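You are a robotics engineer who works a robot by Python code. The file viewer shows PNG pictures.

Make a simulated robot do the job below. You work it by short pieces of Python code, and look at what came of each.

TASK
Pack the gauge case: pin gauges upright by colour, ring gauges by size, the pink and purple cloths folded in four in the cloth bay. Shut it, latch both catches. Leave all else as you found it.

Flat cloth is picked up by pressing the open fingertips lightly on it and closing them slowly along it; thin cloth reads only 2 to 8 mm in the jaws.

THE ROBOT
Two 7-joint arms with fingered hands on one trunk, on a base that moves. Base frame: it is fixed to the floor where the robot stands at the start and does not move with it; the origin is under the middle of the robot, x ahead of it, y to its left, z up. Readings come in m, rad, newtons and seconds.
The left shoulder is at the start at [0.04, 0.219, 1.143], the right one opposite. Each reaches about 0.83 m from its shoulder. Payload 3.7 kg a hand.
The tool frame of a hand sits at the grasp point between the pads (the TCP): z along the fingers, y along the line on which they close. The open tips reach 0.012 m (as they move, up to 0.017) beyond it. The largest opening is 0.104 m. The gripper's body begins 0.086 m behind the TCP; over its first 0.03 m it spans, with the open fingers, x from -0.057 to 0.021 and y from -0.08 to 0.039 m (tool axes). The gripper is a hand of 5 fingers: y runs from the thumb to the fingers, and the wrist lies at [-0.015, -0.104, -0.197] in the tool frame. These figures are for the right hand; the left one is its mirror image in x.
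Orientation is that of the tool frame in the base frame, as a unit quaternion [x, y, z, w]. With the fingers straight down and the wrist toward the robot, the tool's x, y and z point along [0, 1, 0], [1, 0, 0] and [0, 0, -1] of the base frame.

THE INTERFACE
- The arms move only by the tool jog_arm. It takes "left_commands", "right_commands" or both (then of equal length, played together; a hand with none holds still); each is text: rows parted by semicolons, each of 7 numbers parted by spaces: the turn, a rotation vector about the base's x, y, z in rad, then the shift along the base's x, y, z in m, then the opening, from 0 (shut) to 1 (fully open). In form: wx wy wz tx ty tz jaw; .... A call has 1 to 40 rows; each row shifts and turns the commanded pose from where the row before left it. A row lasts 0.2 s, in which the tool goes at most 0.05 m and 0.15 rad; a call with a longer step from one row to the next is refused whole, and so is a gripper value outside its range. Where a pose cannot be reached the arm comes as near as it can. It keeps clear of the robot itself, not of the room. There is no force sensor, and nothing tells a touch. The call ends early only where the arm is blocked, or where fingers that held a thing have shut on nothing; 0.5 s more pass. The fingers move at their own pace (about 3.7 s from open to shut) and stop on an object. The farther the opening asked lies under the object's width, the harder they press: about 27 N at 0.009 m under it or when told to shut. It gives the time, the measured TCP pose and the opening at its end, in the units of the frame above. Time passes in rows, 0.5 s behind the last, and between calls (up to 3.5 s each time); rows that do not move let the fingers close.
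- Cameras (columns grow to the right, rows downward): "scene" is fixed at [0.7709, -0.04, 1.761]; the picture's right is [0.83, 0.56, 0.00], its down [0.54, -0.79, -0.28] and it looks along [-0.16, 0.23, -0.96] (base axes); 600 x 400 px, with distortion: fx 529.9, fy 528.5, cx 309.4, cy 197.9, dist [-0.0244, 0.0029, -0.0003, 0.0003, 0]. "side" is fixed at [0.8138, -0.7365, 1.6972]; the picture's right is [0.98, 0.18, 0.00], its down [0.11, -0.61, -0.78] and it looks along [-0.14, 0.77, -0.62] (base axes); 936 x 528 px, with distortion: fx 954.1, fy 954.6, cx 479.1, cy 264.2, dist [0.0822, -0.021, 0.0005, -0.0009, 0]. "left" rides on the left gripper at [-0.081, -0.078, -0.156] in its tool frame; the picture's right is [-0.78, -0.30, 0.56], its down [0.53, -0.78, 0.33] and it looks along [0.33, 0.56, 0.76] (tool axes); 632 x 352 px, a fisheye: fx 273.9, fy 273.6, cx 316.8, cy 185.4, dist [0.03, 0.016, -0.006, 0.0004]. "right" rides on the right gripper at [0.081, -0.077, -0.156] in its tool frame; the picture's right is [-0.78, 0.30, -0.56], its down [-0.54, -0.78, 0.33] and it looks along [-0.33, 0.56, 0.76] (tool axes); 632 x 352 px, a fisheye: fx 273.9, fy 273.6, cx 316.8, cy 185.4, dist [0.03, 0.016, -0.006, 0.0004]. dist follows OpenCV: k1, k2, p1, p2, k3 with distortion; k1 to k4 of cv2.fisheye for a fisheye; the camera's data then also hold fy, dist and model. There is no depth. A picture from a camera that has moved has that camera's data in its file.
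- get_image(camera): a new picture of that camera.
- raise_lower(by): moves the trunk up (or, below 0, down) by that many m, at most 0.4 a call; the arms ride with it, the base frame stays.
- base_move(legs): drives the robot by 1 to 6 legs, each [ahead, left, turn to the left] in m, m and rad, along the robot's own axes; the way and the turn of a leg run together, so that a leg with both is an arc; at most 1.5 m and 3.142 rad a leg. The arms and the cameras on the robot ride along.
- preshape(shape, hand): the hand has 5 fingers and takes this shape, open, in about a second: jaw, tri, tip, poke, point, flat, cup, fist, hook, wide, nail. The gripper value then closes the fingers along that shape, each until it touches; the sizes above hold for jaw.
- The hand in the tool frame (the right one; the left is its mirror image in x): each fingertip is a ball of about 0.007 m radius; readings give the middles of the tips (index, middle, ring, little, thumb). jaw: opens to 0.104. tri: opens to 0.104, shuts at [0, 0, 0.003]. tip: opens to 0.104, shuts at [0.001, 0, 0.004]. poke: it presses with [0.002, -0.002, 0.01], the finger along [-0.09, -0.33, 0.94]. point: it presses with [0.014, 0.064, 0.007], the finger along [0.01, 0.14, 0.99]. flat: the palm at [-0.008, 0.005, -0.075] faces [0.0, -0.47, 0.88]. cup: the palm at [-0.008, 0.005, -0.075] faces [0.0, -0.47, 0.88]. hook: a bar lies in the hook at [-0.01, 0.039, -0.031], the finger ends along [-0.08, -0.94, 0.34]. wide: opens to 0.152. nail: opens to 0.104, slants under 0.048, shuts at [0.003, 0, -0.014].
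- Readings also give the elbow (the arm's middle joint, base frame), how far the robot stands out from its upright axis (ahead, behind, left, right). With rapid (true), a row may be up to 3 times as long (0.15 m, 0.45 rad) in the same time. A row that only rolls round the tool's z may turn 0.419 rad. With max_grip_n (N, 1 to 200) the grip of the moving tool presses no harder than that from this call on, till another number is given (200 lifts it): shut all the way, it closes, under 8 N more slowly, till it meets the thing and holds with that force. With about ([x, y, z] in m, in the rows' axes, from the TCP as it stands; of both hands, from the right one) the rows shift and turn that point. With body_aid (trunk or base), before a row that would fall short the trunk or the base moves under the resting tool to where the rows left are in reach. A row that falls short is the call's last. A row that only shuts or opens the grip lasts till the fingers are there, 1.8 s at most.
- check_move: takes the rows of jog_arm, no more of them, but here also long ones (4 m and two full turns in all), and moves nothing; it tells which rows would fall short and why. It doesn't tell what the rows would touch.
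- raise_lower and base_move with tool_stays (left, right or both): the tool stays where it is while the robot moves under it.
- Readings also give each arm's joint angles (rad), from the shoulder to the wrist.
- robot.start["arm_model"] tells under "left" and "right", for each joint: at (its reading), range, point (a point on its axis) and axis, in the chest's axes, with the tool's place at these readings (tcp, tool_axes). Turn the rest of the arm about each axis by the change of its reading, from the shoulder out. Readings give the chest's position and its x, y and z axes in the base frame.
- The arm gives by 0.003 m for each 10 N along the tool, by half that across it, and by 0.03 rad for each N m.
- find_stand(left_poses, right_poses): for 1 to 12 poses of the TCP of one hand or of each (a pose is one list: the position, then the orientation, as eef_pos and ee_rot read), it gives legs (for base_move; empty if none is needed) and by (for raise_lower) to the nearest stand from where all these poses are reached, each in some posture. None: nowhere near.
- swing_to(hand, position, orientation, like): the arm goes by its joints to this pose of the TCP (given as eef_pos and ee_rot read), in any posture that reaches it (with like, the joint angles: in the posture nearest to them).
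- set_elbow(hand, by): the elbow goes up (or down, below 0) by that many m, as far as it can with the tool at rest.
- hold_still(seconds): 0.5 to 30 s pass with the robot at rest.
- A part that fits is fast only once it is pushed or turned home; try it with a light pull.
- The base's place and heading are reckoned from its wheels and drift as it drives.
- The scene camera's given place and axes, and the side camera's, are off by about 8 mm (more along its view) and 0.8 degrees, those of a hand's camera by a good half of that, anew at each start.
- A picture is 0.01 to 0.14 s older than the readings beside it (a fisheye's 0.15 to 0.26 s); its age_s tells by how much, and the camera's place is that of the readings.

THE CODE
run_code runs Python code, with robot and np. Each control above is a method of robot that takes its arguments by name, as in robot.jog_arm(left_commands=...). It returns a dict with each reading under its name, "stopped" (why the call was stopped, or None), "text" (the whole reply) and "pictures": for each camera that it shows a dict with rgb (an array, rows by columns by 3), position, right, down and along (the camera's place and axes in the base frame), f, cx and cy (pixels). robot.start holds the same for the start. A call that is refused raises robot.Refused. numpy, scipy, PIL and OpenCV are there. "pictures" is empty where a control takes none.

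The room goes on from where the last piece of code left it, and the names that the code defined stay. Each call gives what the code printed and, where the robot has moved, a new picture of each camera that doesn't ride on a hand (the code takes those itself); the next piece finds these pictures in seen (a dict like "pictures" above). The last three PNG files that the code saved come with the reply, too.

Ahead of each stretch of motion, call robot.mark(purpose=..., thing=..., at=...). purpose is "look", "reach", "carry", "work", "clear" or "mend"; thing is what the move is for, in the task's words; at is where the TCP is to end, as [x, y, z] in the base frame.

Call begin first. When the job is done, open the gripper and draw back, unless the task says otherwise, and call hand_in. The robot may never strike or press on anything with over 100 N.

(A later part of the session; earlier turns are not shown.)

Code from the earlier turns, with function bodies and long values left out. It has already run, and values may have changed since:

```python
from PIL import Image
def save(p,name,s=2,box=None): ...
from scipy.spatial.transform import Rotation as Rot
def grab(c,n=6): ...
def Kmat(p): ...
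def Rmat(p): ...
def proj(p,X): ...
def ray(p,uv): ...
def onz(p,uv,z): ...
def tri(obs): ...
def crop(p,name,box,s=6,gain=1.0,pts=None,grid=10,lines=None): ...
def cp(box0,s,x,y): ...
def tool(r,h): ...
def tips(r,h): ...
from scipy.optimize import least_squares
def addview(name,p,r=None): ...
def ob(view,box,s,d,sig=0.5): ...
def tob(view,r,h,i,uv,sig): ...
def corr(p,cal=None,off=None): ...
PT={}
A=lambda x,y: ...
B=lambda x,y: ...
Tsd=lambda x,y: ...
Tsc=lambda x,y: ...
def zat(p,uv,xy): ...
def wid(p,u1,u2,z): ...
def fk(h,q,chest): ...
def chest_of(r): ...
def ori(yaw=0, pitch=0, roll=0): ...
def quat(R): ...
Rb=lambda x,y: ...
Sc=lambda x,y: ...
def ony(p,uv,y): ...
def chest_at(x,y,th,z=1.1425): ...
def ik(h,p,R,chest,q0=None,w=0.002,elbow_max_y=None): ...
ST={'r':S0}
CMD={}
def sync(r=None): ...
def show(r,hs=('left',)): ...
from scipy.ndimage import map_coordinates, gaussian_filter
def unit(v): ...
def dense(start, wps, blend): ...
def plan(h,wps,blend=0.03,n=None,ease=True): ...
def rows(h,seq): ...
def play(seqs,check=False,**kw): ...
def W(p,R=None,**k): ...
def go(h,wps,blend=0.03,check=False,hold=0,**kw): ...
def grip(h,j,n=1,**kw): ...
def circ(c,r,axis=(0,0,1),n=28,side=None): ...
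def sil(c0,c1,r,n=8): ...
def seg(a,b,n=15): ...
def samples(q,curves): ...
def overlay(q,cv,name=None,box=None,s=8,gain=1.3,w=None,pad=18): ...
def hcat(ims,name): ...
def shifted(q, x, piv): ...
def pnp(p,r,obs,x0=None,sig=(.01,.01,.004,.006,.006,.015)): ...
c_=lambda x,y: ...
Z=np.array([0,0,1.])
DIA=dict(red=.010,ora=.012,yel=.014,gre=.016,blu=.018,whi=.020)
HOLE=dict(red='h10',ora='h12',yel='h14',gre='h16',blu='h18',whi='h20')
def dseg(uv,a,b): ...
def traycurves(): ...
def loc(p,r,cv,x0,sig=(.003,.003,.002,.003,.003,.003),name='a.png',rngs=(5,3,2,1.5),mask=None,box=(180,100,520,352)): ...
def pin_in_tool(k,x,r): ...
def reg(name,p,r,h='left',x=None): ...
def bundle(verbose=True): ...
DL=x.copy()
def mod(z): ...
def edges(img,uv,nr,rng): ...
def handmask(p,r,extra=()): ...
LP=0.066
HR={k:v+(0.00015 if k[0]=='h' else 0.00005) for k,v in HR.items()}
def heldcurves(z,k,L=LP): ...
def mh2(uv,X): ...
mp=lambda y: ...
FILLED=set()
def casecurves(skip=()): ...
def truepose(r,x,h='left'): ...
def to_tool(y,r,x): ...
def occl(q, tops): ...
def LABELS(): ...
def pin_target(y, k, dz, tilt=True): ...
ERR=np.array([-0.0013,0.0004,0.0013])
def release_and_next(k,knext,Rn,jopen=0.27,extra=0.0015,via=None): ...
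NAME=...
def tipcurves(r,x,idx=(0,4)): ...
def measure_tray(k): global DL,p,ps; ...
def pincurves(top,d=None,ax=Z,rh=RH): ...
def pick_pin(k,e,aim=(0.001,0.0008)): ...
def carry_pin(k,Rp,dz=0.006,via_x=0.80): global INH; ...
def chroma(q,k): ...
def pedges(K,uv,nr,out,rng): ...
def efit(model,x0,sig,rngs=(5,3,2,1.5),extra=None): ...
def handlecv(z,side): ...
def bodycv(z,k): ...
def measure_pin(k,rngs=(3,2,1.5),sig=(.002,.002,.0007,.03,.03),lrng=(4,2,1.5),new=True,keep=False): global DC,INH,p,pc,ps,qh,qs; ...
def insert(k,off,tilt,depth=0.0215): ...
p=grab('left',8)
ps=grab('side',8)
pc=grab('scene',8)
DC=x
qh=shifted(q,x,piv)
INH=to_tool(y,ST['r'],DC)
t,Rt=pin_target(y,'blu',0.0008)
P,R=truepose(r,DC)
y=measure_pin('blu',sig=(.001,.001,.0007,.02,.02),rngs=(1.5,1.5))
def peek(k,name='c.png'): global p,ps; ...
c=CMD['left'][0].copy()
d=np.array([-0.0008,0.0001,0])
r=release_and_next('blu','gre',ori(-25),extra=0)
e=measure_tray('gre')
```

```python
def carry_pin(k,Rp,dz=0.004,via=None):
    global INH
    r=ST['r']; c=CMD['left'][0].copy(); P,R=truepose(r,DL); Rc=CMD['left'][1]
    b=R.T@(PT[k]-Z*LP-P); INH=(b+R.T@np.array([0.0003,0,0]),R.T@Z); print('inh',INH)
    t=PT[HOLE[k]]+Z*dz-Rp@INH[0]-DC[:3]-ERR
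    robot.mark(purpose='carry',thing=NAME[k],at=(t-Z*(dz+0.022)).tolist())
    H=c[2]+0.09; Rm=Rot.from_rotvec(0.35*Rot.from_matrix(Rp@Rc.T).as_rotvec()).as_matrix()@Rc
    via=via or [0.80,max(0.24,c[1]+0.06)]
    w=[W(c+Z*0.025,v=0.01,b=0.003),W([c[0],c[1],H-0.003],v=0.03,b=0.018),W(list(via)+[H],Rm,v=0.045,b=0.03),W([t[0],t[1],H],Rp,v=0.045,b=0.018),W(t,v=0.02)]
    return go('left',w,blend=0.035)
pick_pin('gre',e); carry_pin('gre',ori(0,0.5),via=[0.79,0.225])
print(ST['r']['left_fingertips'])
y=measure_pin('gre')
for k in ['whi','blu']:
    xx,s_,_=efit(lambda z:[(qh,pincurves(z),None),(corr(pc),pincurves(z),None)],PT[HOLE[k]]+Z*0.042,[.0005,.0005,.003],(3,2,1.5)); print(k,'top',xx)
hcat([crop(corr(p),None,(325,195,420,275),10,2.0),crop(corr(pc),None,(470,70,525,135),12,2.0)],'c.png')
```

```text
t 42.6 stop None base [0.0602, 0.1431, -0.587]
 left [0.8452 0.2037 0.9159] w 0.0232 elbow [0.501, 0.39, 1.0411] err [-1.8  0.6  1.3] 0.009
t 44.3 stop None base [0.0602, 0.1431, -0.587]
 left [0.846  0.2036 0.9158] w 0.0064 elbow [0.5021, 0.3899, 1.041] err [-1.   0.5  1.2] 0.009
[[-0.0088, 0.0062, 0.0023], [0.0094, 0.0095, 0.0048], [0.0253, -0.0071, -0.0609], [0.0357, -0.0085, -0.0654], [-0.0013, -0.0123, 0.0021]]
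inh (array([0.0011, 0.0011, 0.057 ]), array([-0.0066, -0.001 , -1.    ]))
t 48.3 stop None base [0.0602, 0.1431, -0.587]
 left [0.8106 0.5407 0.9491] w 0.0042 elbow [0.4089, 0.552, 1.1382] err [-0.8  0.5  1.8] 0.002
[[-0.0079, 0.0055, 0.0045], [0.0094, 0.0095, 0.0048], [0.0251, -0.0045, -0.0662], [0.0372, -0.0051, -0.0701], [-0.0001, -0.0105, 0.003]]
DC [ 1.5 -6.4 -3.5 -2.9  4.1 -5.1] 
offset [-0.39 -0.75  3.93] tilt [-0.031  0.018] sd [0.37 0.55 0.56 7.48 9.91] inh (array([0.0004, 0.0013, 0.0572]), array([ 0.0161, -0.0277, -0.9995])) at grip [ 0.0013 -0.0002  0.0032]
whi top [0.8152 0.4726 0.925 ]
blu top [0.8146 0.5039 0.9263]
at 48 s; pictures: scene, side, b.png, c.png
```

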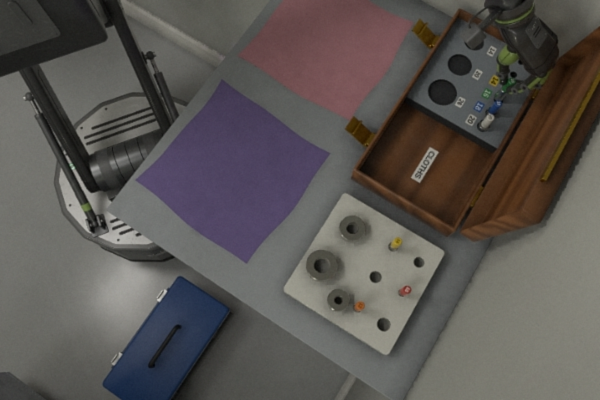

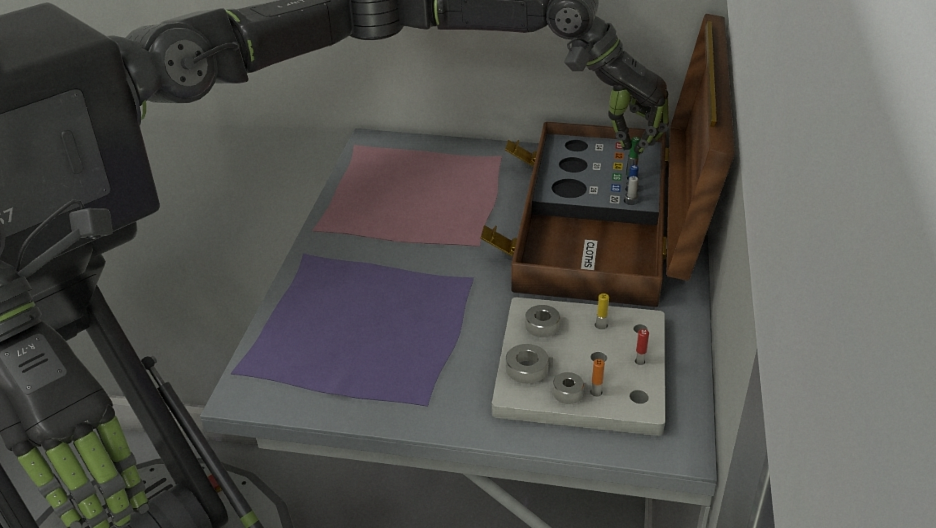

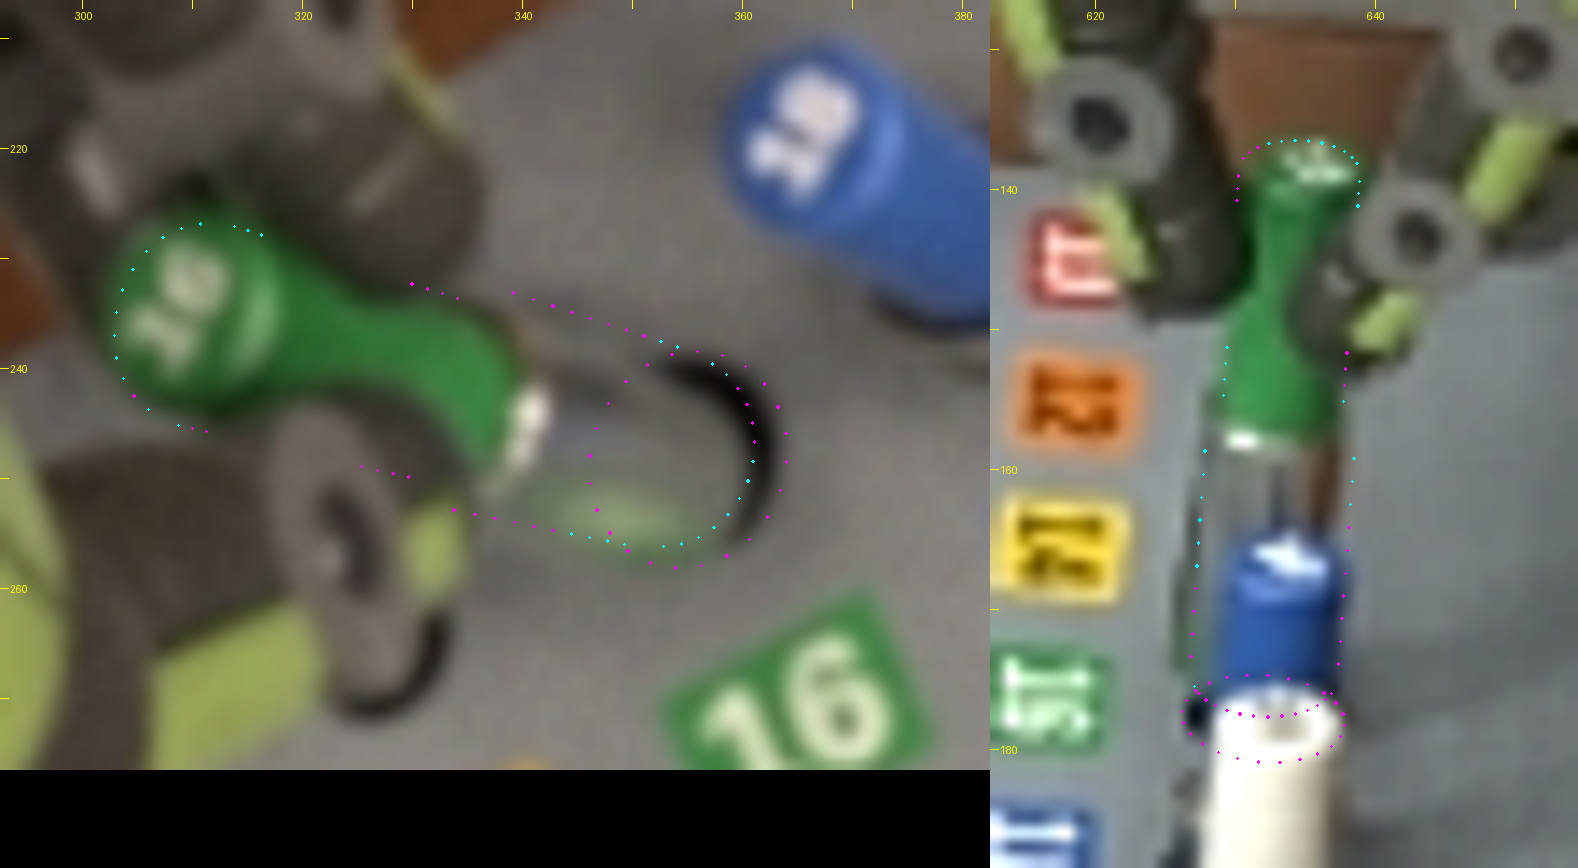

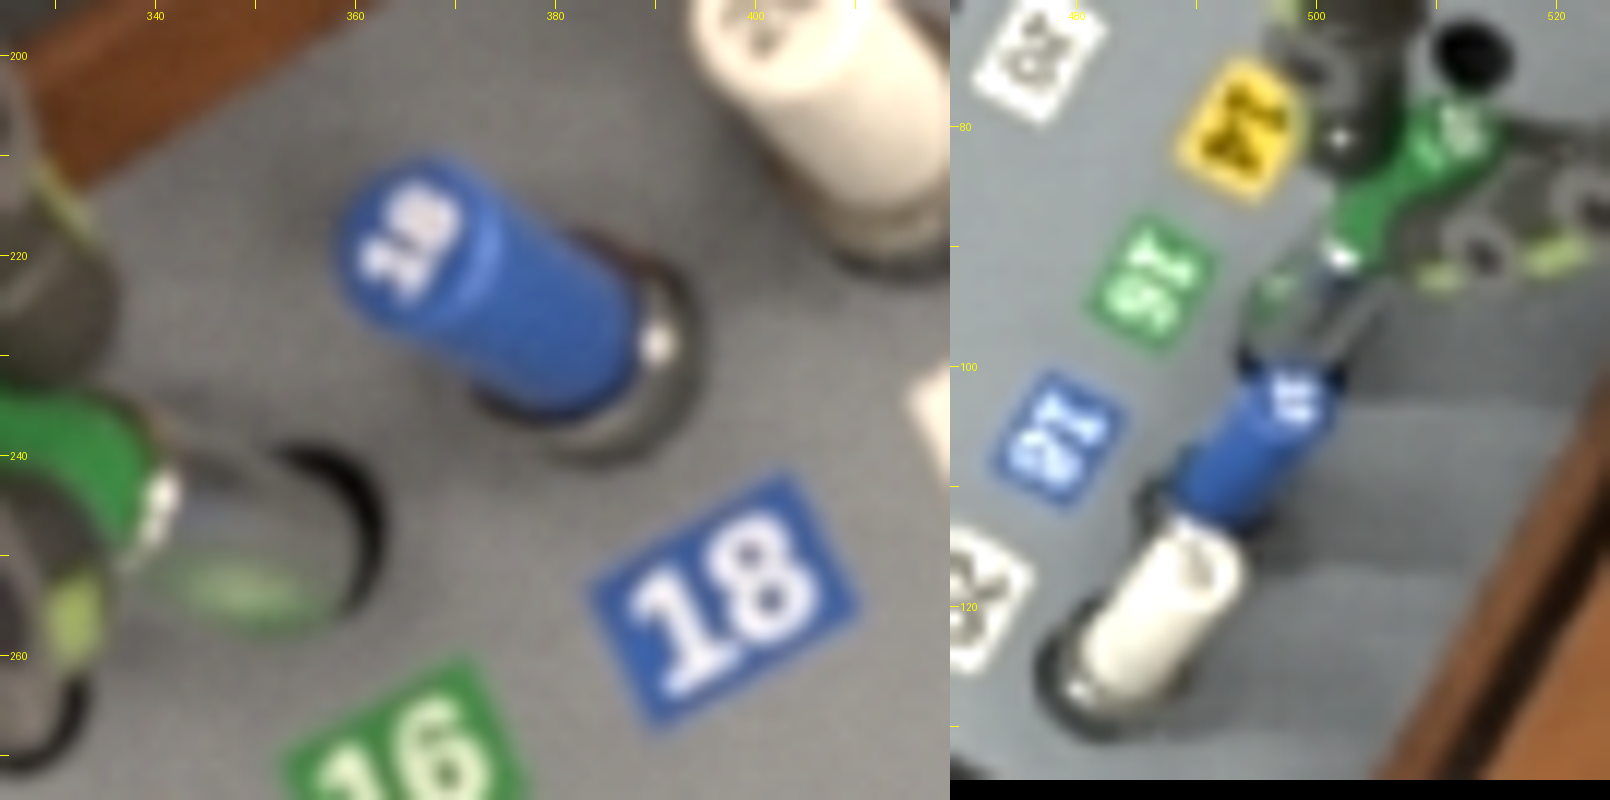

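```python
from scipy.spatial import ConvexHull
from scipy.special import expit
def ring3(c,r,ax=Z,n=40):
    u=unit(np.cross(ax,[0,1,0.])); v=np.cross(ax,u); t=np.linspace(0,2*np.pi,n,endpoint=False)
    return c+r*(np.outer(np.cos(t),u)+np.outer(np.sin(t),v))
def sdconv(pts,G):
    E=ConvexHull(pts).equations; return (G@E[:,:2].T+E[:,2]).max(-1)
def crescent(q,hc,hr,rb,b0,ax,length=0.03,ch=0.0012,name='c.png',band=3.0,mask=None,dark0=0.03,s=18):
    u=proj(q,ring3(hc,hr)); lo=np.floor(u.min(0)-7).astype(int); hi=np.ceil(u.max(0)+7).astype(int); hi[1]=min(hi[1],q['rgb'].shape[0]); S=3
    xs=lo[0]+(np.arange((hi[0]-lo[0])*S)-1)/S; ys=lo[1]+(np.arange((hi[1]-lo[1])*S)-1)/S
    G=np.stack(np.meshgrid(xs,ys),-1); I=((q['rgb'][lo[1]:hi[1],lo[0]:hi[0]]/255.)**2.2).mean(2); Gp=G[1::S,1::S]
    def rend(z):
        h=hc+[z[2],z[3],0]; b=h+(b0-hc)+[z[0],z[1],0]
        sh=sdconv(proj(q,ring3(h,hr)),G)
        sp=sdconv(proj(q,np.r_[ring3(b,rb-ch,ax),ring3(b+ax*ch,rb,ax),ring3(b+ax*length,rb,ax)]),G)
        c=expit(-sh/0.12)*expit(sp/0.12); return gaussian_filter(c,z[4]*S)[1::S,1::S],sh[1::S,1::S],sp[1::S,1::S]
    c,sh,sp=rend([0,0,0,0,1.0]); M=(sh<band)&(sp>-band-1)
    if mask is not None: M&=mask(Gp.reshape(-1,2),None).reshape(M.shape)>0
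    n=(Gp-Gp[M].mean(0))/10; Bm=np.stack([np.ones(M.shape),n[...,0],n[...,1],n[...,0]**2,n[...,1]**2,n[...,0]*n[...,1],n[...,0]*n[...,1]**2,n[...,1]**3],-1)
    def pred(z):
        c,_,sp=rend(z); inp=expit(-sp/0.7)[...,None]
        A_=np.concatenate([Bm,Bm[...,:3]*inp],-1)*(1-(1-dark0)*c)[...,None]; w=1/np.sqrt(I[M]+0.02)
        co=np.linalg.lstsq(A_[M]*w[:,None],I[M]*w,rcond=None)[0]; return A_@co,w
    def f(z):
        z=z*[1e-3,1e-3,1e-3,1e-3,1]; Pm,w=pred(z); return np.r_[(Pm[M]-I[M])*w/0.01,z[2:4]/0.0004,(z[4]-1.0)/0.15]
    best=None
    for z0 in ([0,0],[1.2,-1.2],[-1.2,1.2]):
        s_=least_squares(f,np.r_[z0,0,0,1.0]+1e-3,diff_step=None,max_nfev=15)
        if best is None or s_.cost<best.cost: best=s_
    z=best.x*[1e-3,1e-3,1e-3,1e-3,1]; Pm,_=pred(z)
    off=(b0-hc)+[z[0],z[1],0]
    print('crescent offset',(off*1000).round(2),'hole shift',(z[2:4]*1000).round(2),'blur',z[4].round(2),'rms',np.sqrt(2*best.cost/M.sum()).round(2))
    if name:
        f8=lambda a:Image.fromarray((np.clip(a,0,1)**(1/2.2)*255*1.8).clip(0,255).astype(np.uint8)).convert('RGB').resize((a.shape[1]*s,a.shape[0]*s),Image.BICUBIC)
        hcat([f8(I),f8(np.where(M,Pm,I*0.5))],name)
    return off
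def cres_pin(k,y,**kw): return crescent(qh,PT[HOLE[k]],HR[HOLE[k]],DIA[k]/2,y[:3],unit([y[3],y[4],1]),**kw)
o=cres_pin('gre',np.r_[PT['h16']+[-0.001,0.0005,0.004],0,0])
INH=to_tool(np.r_[PT['h16']+o,0.005,-0.005],ST['r'],DC)
y=measure_pin('gre',new=False,sig=(.0003,.0003,.0005,.03,.03),rngs=(2,1.5))
```

```text
crescent offset [-2.35  2.38  4.  ] hole shift [-0.1  -0.14] blur 0.97 rms 1.5
DC [ 1.6 -6.3 -3.7 -4.   5.4 -5.2] 
offset [-2.38  2.13  3.33] tilt [ 0.007 -0.023] sd [0.23 0.22 0.39 6.29 6.26] inh (array([ 0.0033, -0.0007,  0.0576]), array([-0.0256,  0.0085, -0.9996])) at grip [ 0.0019 -0.0002  0.0036]
at 48 s; pictures: c.png, b.png
```

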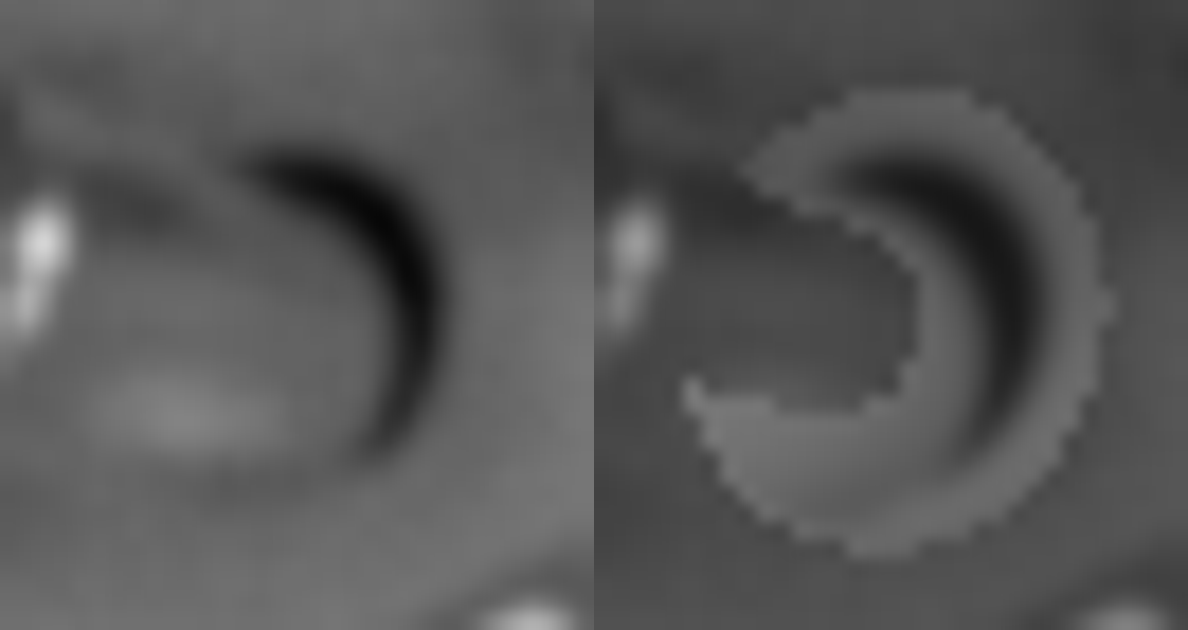

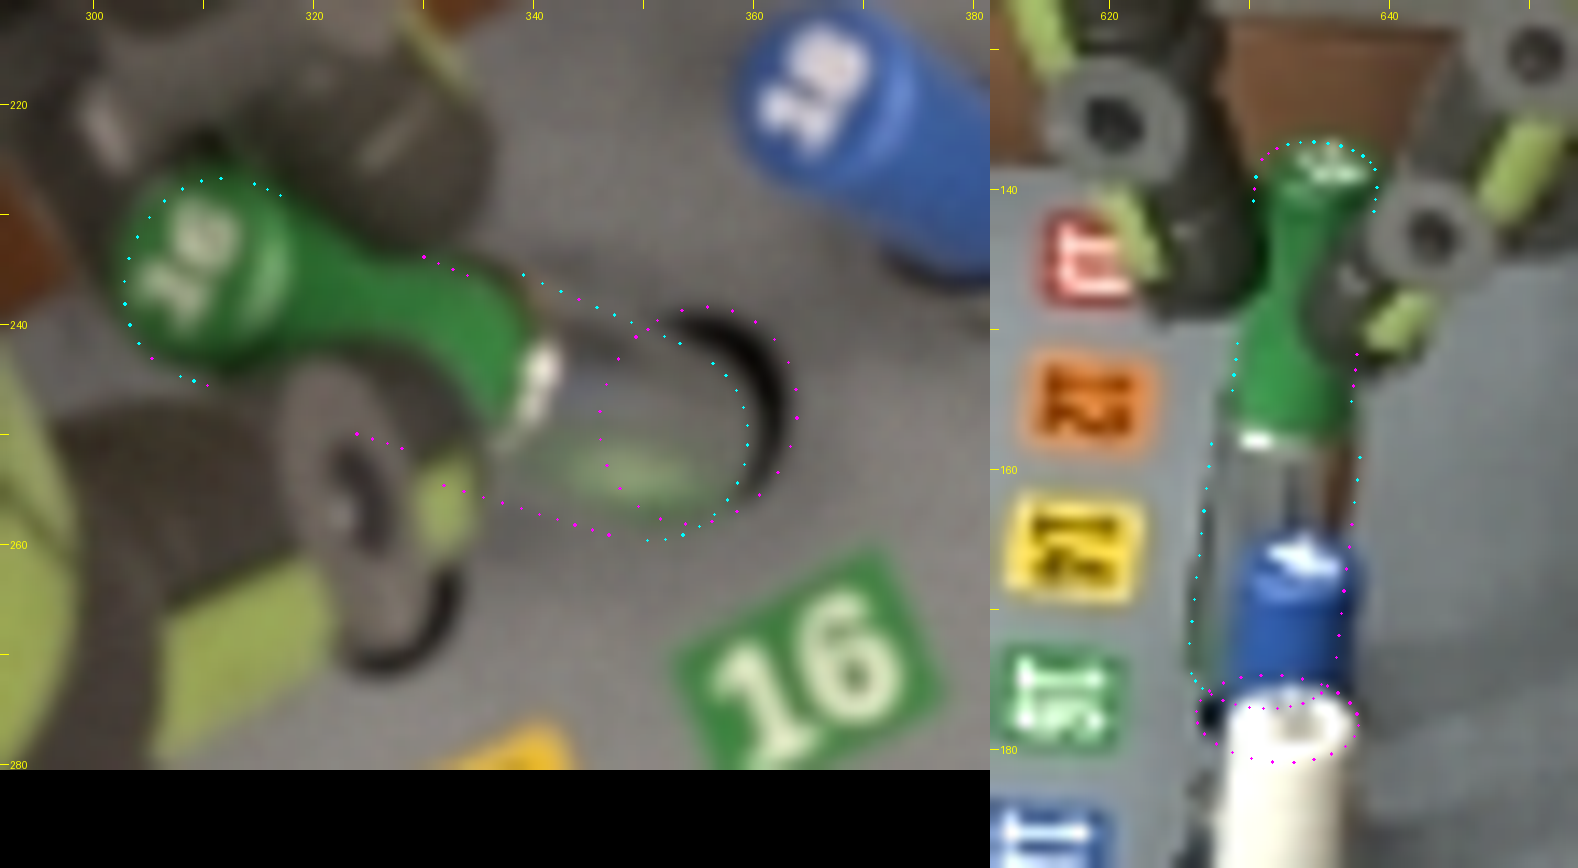

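```python
LOG=[]
def relook(k,lrng=(3,2,1.5)):
    global DC,p,ps,qh,INH
    r=ST['r']; p=grab('left',8); q=corr(p); piv=tool(r,'left')[0]
    P,R=truepose(r,DC); b=P+R@INH[0]; ax=R@INH[1]; q0=shifted(q,DC,piv); ub=proj(q0,[b+ax*LP*.6,b])
    tops=[PT[h]+Z*0.041 for h in FILLED if h[0]=='h']
    m0=handmask(p,r,[(ub[0],ub[1],DIA[k]/2*1150+4)]); m1=occl(q0,tops); cv=casecurves()+sum([pincurves(t) for t in []],[])
    x,sd_,tg0=efit(lambda x:[(shifted(q,x,piv),cv,lambda u,X:m0(u,X)*m1(u,X))],DC,(.0015,.0015,.0005,.003,.003,.003),lrng)
    DC=x; qh=shifted(q,x,piv); P,R=truepose(r,DC); b=P+R@INH[0]; ax=R@INH[1]
    print('DC',(DC*1000).round(1),'predicted',((b-PT[HOLE[k]])*1000).round(2),ax.round(3))
    o=cres_pin(k,np.r_[b,ax[:2]/ax[2]],mask=handmask(p,r)); y=np.r_[PT[HOLE[k]]+o,ax[:2]/ax[2]]; LOG.append((k,p,r,DC.copy(),y))
    return y
y=np.r_[PT['h16']+[-0.00235,0.0023,0.0037],0.008,-0.015]; INH=to_tool(y,ST['r'],DC)
t,Rt=pin_target(y,'gre',0.0015)
r=go('left',[W(t,Rt,v=0.003,w=0.03)])
y=relook('gre')
```

```text
t 48.9 stop None base [0.0602, 0.1431, -0.587]
 left [0.8121 0.5396 0.9467] w 0.0042 elbow [0.4088, 0.5521, 1.136] err [-1.2  0.8  1.5] 0.003
DC [ 1.3 -4.6 -3.3 -3.5  6.8 -4.7] predicted [-0.85  2.    1.71] [0.002 0.    1.   ]
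crescent offset [-0.82  1.75  1.71] hole shift [-0.04 -0.11] blur 0.99 rms 1.07
at 49 s; pictures: scene, side, c.png
```

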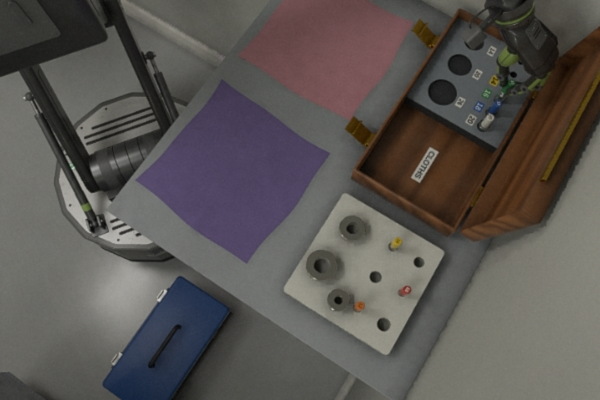

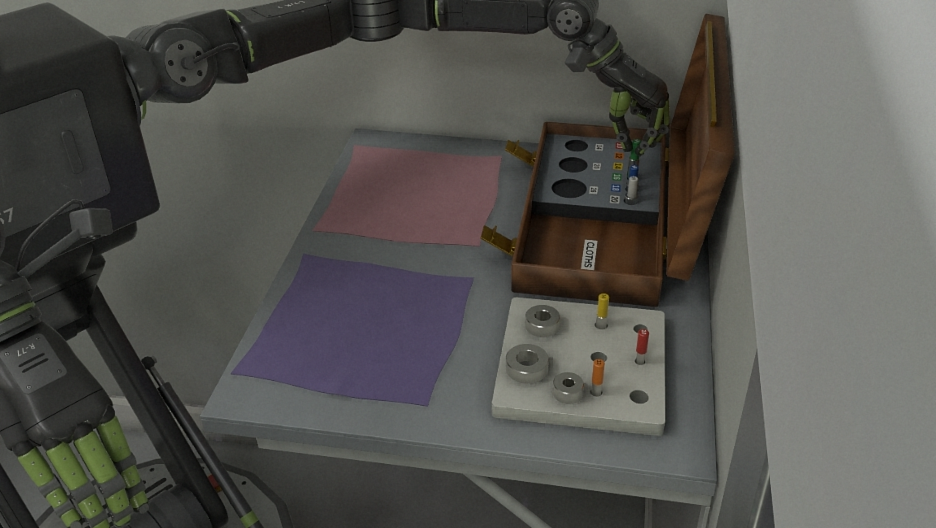

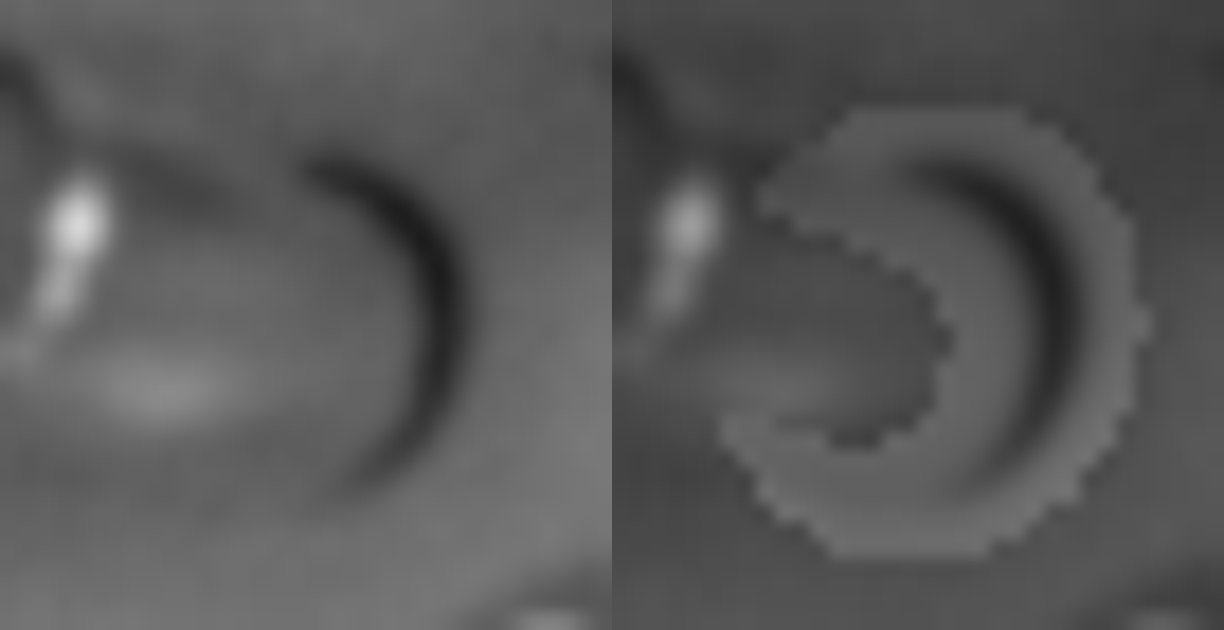

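```python
def nudge(k,y,dz):
    global INH
    INH=to_tool(y,ST['r'],DC); d=PT[HOLE[k]]+Z*dz-y[:3]
    go('left',[W(CMD['left'][0]+d,v=0.002)]); return relook(k)
y=nudge('gre',y+[0,-0.0001,0,0,0],0.001)
```

```text
t 49.9 stop None base [0.0602, 0.1431, -0.587]
 left [0.8126 0.5378 0.9462] w 0.0042 elbow [0.409, 0.5519, 1.1351] err [-1.6  0.7  1.7] 0.003
DC [ 2.5 -6.  -3.8 -6.5  7.1 -4.5] predicted [ 0.83 -1.65  0.66] [0.003 0.003 1.   ]
crescent offset [ 0.93 -2.68  0.66] hole shift [0.13 0.32] blur 0.95 rms 1.17
at 50 s; pictures: scene, side, c.png
```

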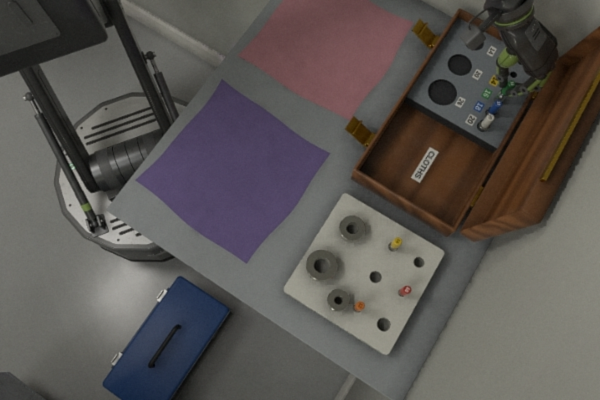

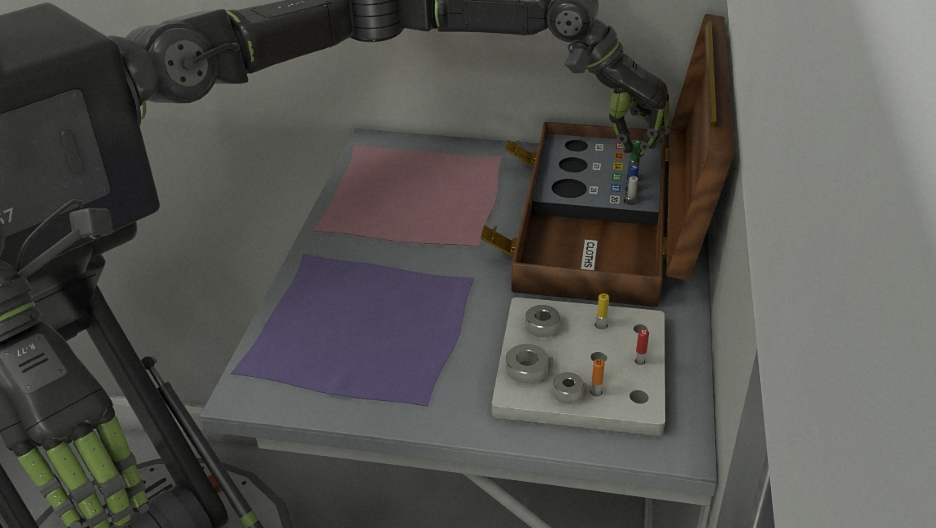

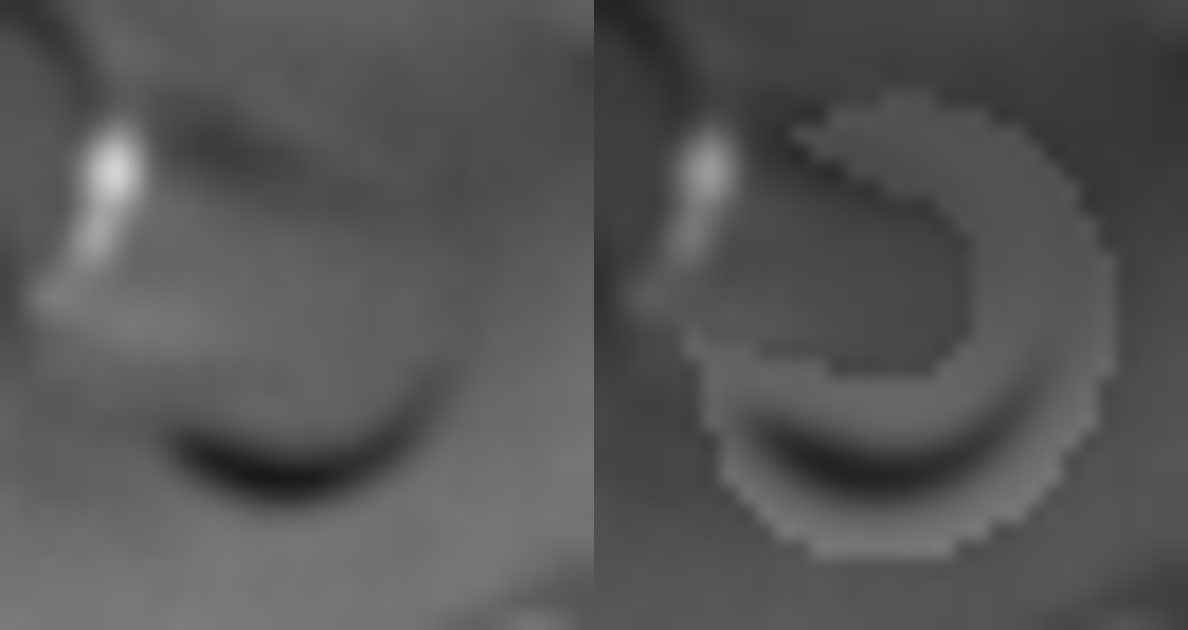

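```python
rr=robot.get_image(camera='left'); print(rr['text'],rr['pictures']['left']['age_s'],rr['pictures']['left']['position'],p['position'],p['age_s'])
y=relook('gre')
for k,pp,r_,dc,yy in LOG: print(r_['time'],pp['position'],pp['age_s'],r_['left_eef_pos'])
```

```text
taken 0.163 [0.7319 0.459  1.1013] [0.7319 0.459  1.1013] 0.163
DC [ 2.5 -5.8 -4.  -8.   7.8 -4.6] predicted [ 0.85 -1.61  0.47] [0.003 0.005 1.   ]
crescent offset [ 0.92 -2.56  0.47] hole shift [0.1  0.27] blur 0.92 rms 1.17
48.9 [0.7316 0.4608 1.102 ] 0.176 [0.8121, 0.5396, 0.9467]
49.9 [0.7319 0.459  1.1013] 0.163 [0.8126, 0.5378, 0.9462]
49.9 [0.7319 0.459  1.1013] 0.163 [0.8126, 0.5378, 0.9462]
at 50 s; pictures: c.png
```

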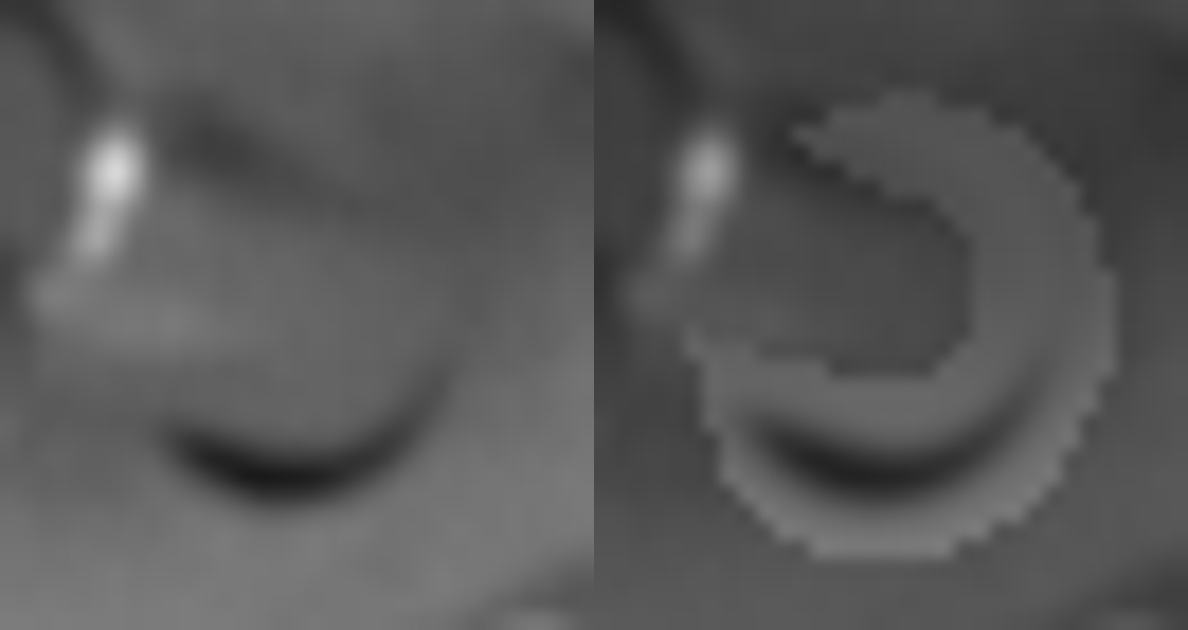

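```python
def rest(s=0.5,hs=('left',)):
    r=robot.hold_still(seconds=s); show(r,hs); return r
rest(); y=relook('gre')
```

```text
t 50.4 stop None base [0.0602, 0.1431, -0.587]
 left [0.8127 0.5377 0.946 ] w 0.0042 elbow [0.4099, 0.5521, 1.1349] err [-1.5  0.6  1.5] 0.003
DC [ 1.6 -5.8 -3.7 -8.   8.6 -4.2] predicted [-0.02 -1.73  0.51] [0.004 0.005 1.   ]
crescent offset [ 0.4  -2.98  0.51] hole shift [0.17 0.7 ] blur 1.25 rms 1.62
at 50 s; pictures: scene, side, c.png
```

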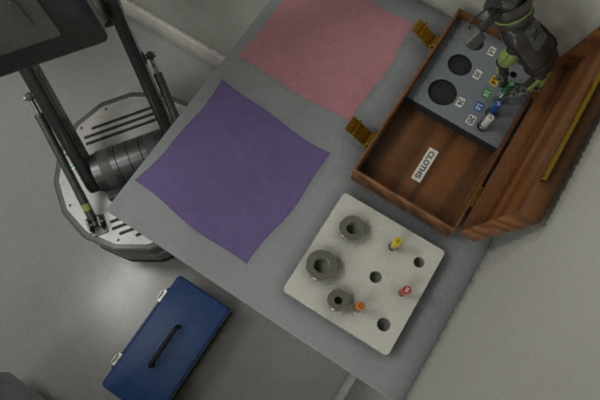

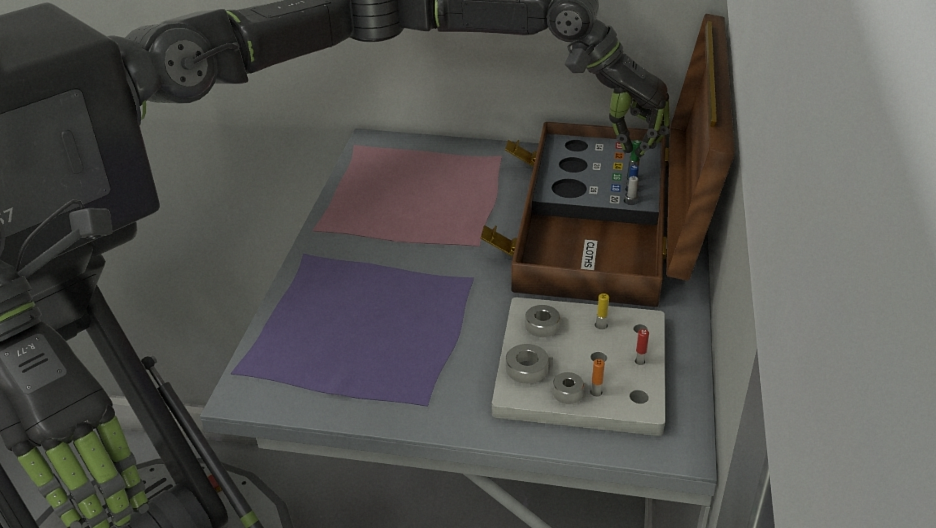

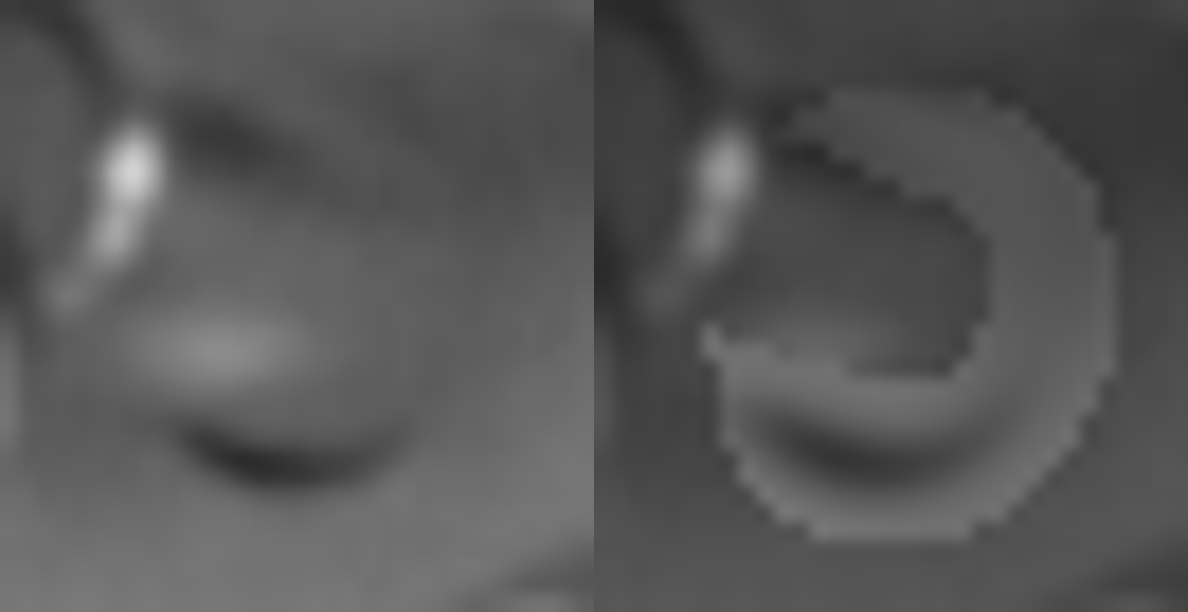

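```python
go('left',[W(CMD['left'][0]+[-0.0001,0.0019,0.0005],v=0.001)],hold=3); y=relook('gre')
```

```text
t 51.6 stop None base [0.0602, 0.1431, -0.587]
 left [0.8124 0.5394 0.9461] w 0.0042 elbow [0.4092, 0.5519, 1.136] err [-1.7  0.4  1.1] 0.003
DC [ 1.7 -6.1 -3.6 -8.8  9.4 -4.3] predicted [-0.3  -0.32  0.75] [0.005 0.005 1.   ]
crescent offset [-0.13 -0.86  0.75] hole shift [0.32 0.03] blur 1.17 rms 1.19
at 52 s; pictures: scene, side, c.png
```

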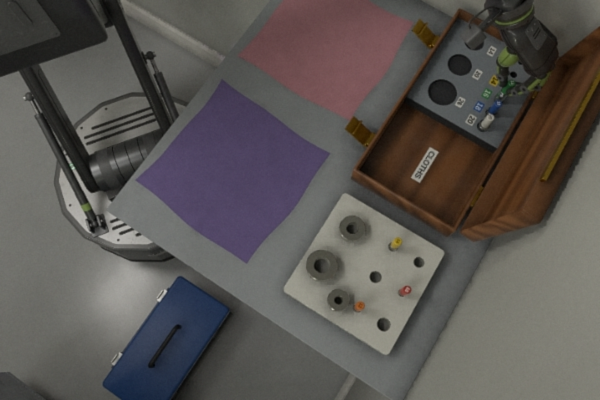

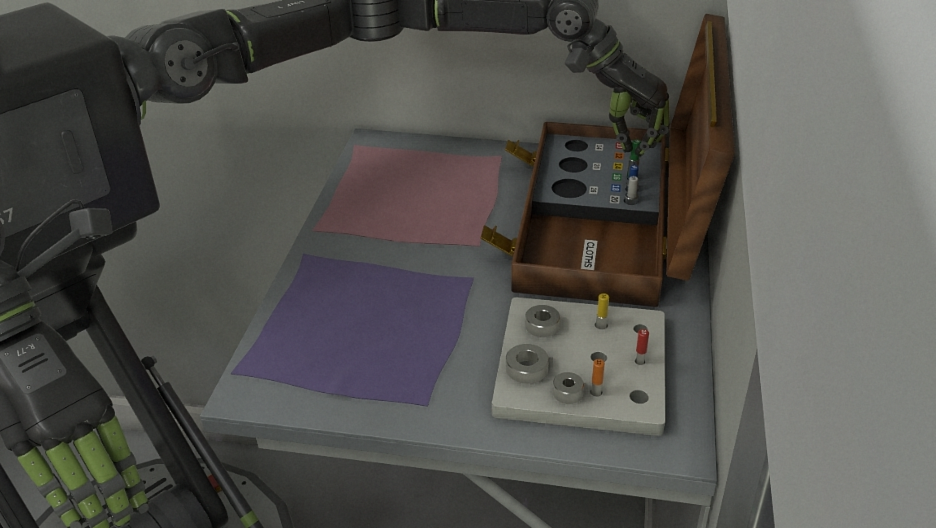

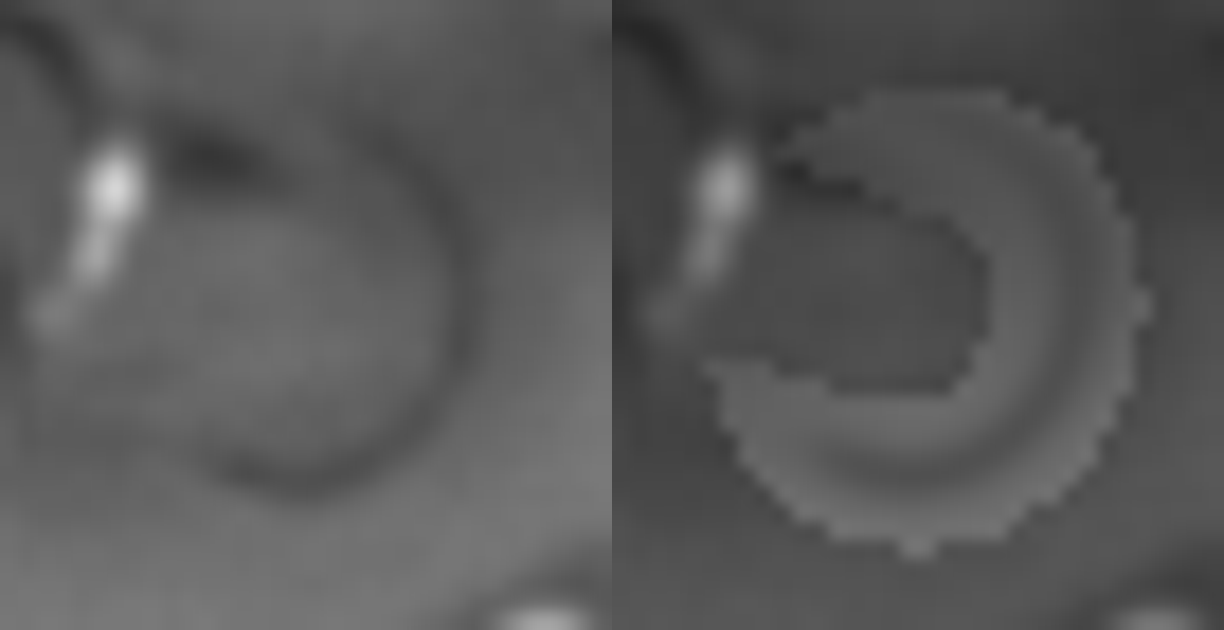

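```python
def zerr(): return (tool(ST['r'],'left')[0]-CMD['left'][0])[2]
def enter(k,d,h0,depth=0.0235):
    c=CMD['left'][0].copy(); d=np.r_[d,0]; z0=zerr()
    go('left',[W(c+d-Z*max(h0-0.001,0.0003),v=0.001),W(c+d-Z*(h0+0.0035),v=0.002)],blend=0.0003)
    if zerr()-z0>0.0014:
        print('CONTACT'); peek(k); return False
    go('left',[W(c+d-Z*(h0+depth),v=0.006)])
    if zerr()-z0>0.003: print('STOPPED HIGH'); peek(k); return False
    return True
def release_and_next(k,knext,Rn,jopen=0.27,dzn=0.018):
    c=CMD['left'][0].copy()
    robot.mark(purpose='clear',thing=NAME[k],at=(c+Z*0.04).tolist())
    grip('left',jopen); FILLED.add(HOLE[k])
    t=PT[knext]-DL[:3]-ERR
    robot.mark(purpose='reach',thing=NAME[knext],at=(PT[knext]-Z*0.009).tolist())
    w=[W(c+Z*0.05,v=0.025,b=0.02),W([min(t[0],0.795),0.27,0.985],v=0.045,R=Rot.from_rotvec(0.6*Rot.from_matrix(Rn@CMD['left'][1].T).as_rotvec()).as_matrix()@CMD['left'][1]),W(t+Z*0.05,Rn,v=0.04,b=0.02),W(t+Z*dzn,v=0.018)]
    return go('left',w,blend=0.035,hold=2)
if enter('gre',[0.0001,0.0003],0.0007):
    release_and_next('gre','yel',ori(-20)); e=measure_tray('yel')
```

```text
t 52.5 stop None base [0.0602, 0.1431, -0.587]
 left [0.8128 0.5399 0.9421] w 0.0042 elbow [0.41, 0.5511, 1.1339] err [-1.4  0.6  1.3] 0.004
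t 53.7 stop None base [0.0602, 0.1431, -0.587]
 left [0.8125 0.5394 0.9214] w 0.0042 elbow [0.4089, 0.5522, 1.132] err [-1.7  0.1  0.6] 0.003
t 55.2 stop None base [0.0602, 0.1431, -0.587]
 left [0.8123 0.5394 0.9221] w 0.0291 elbow [0.4089, 0.5522, 1.132] err [-1.9  0.1  1.3] 0.003
t 59.0 stop None base [0.0602, 0.1431, -0.587]
 left [0.7969 0.2022 0.9426] w 0.0291 elbow [0.488, 0.4259, 1.0411] err [-1.4  0.4  1. ] 0.002
DL [-2.2 -5.9 -0.7 -1.7 -2.  -4.7] sd [0.19 0.15 0.28 2.53 2.68 1.47] in tool [ 0.3676  0.0312 18.4008]
at 59 s; pictures: scene, side, a.png
```

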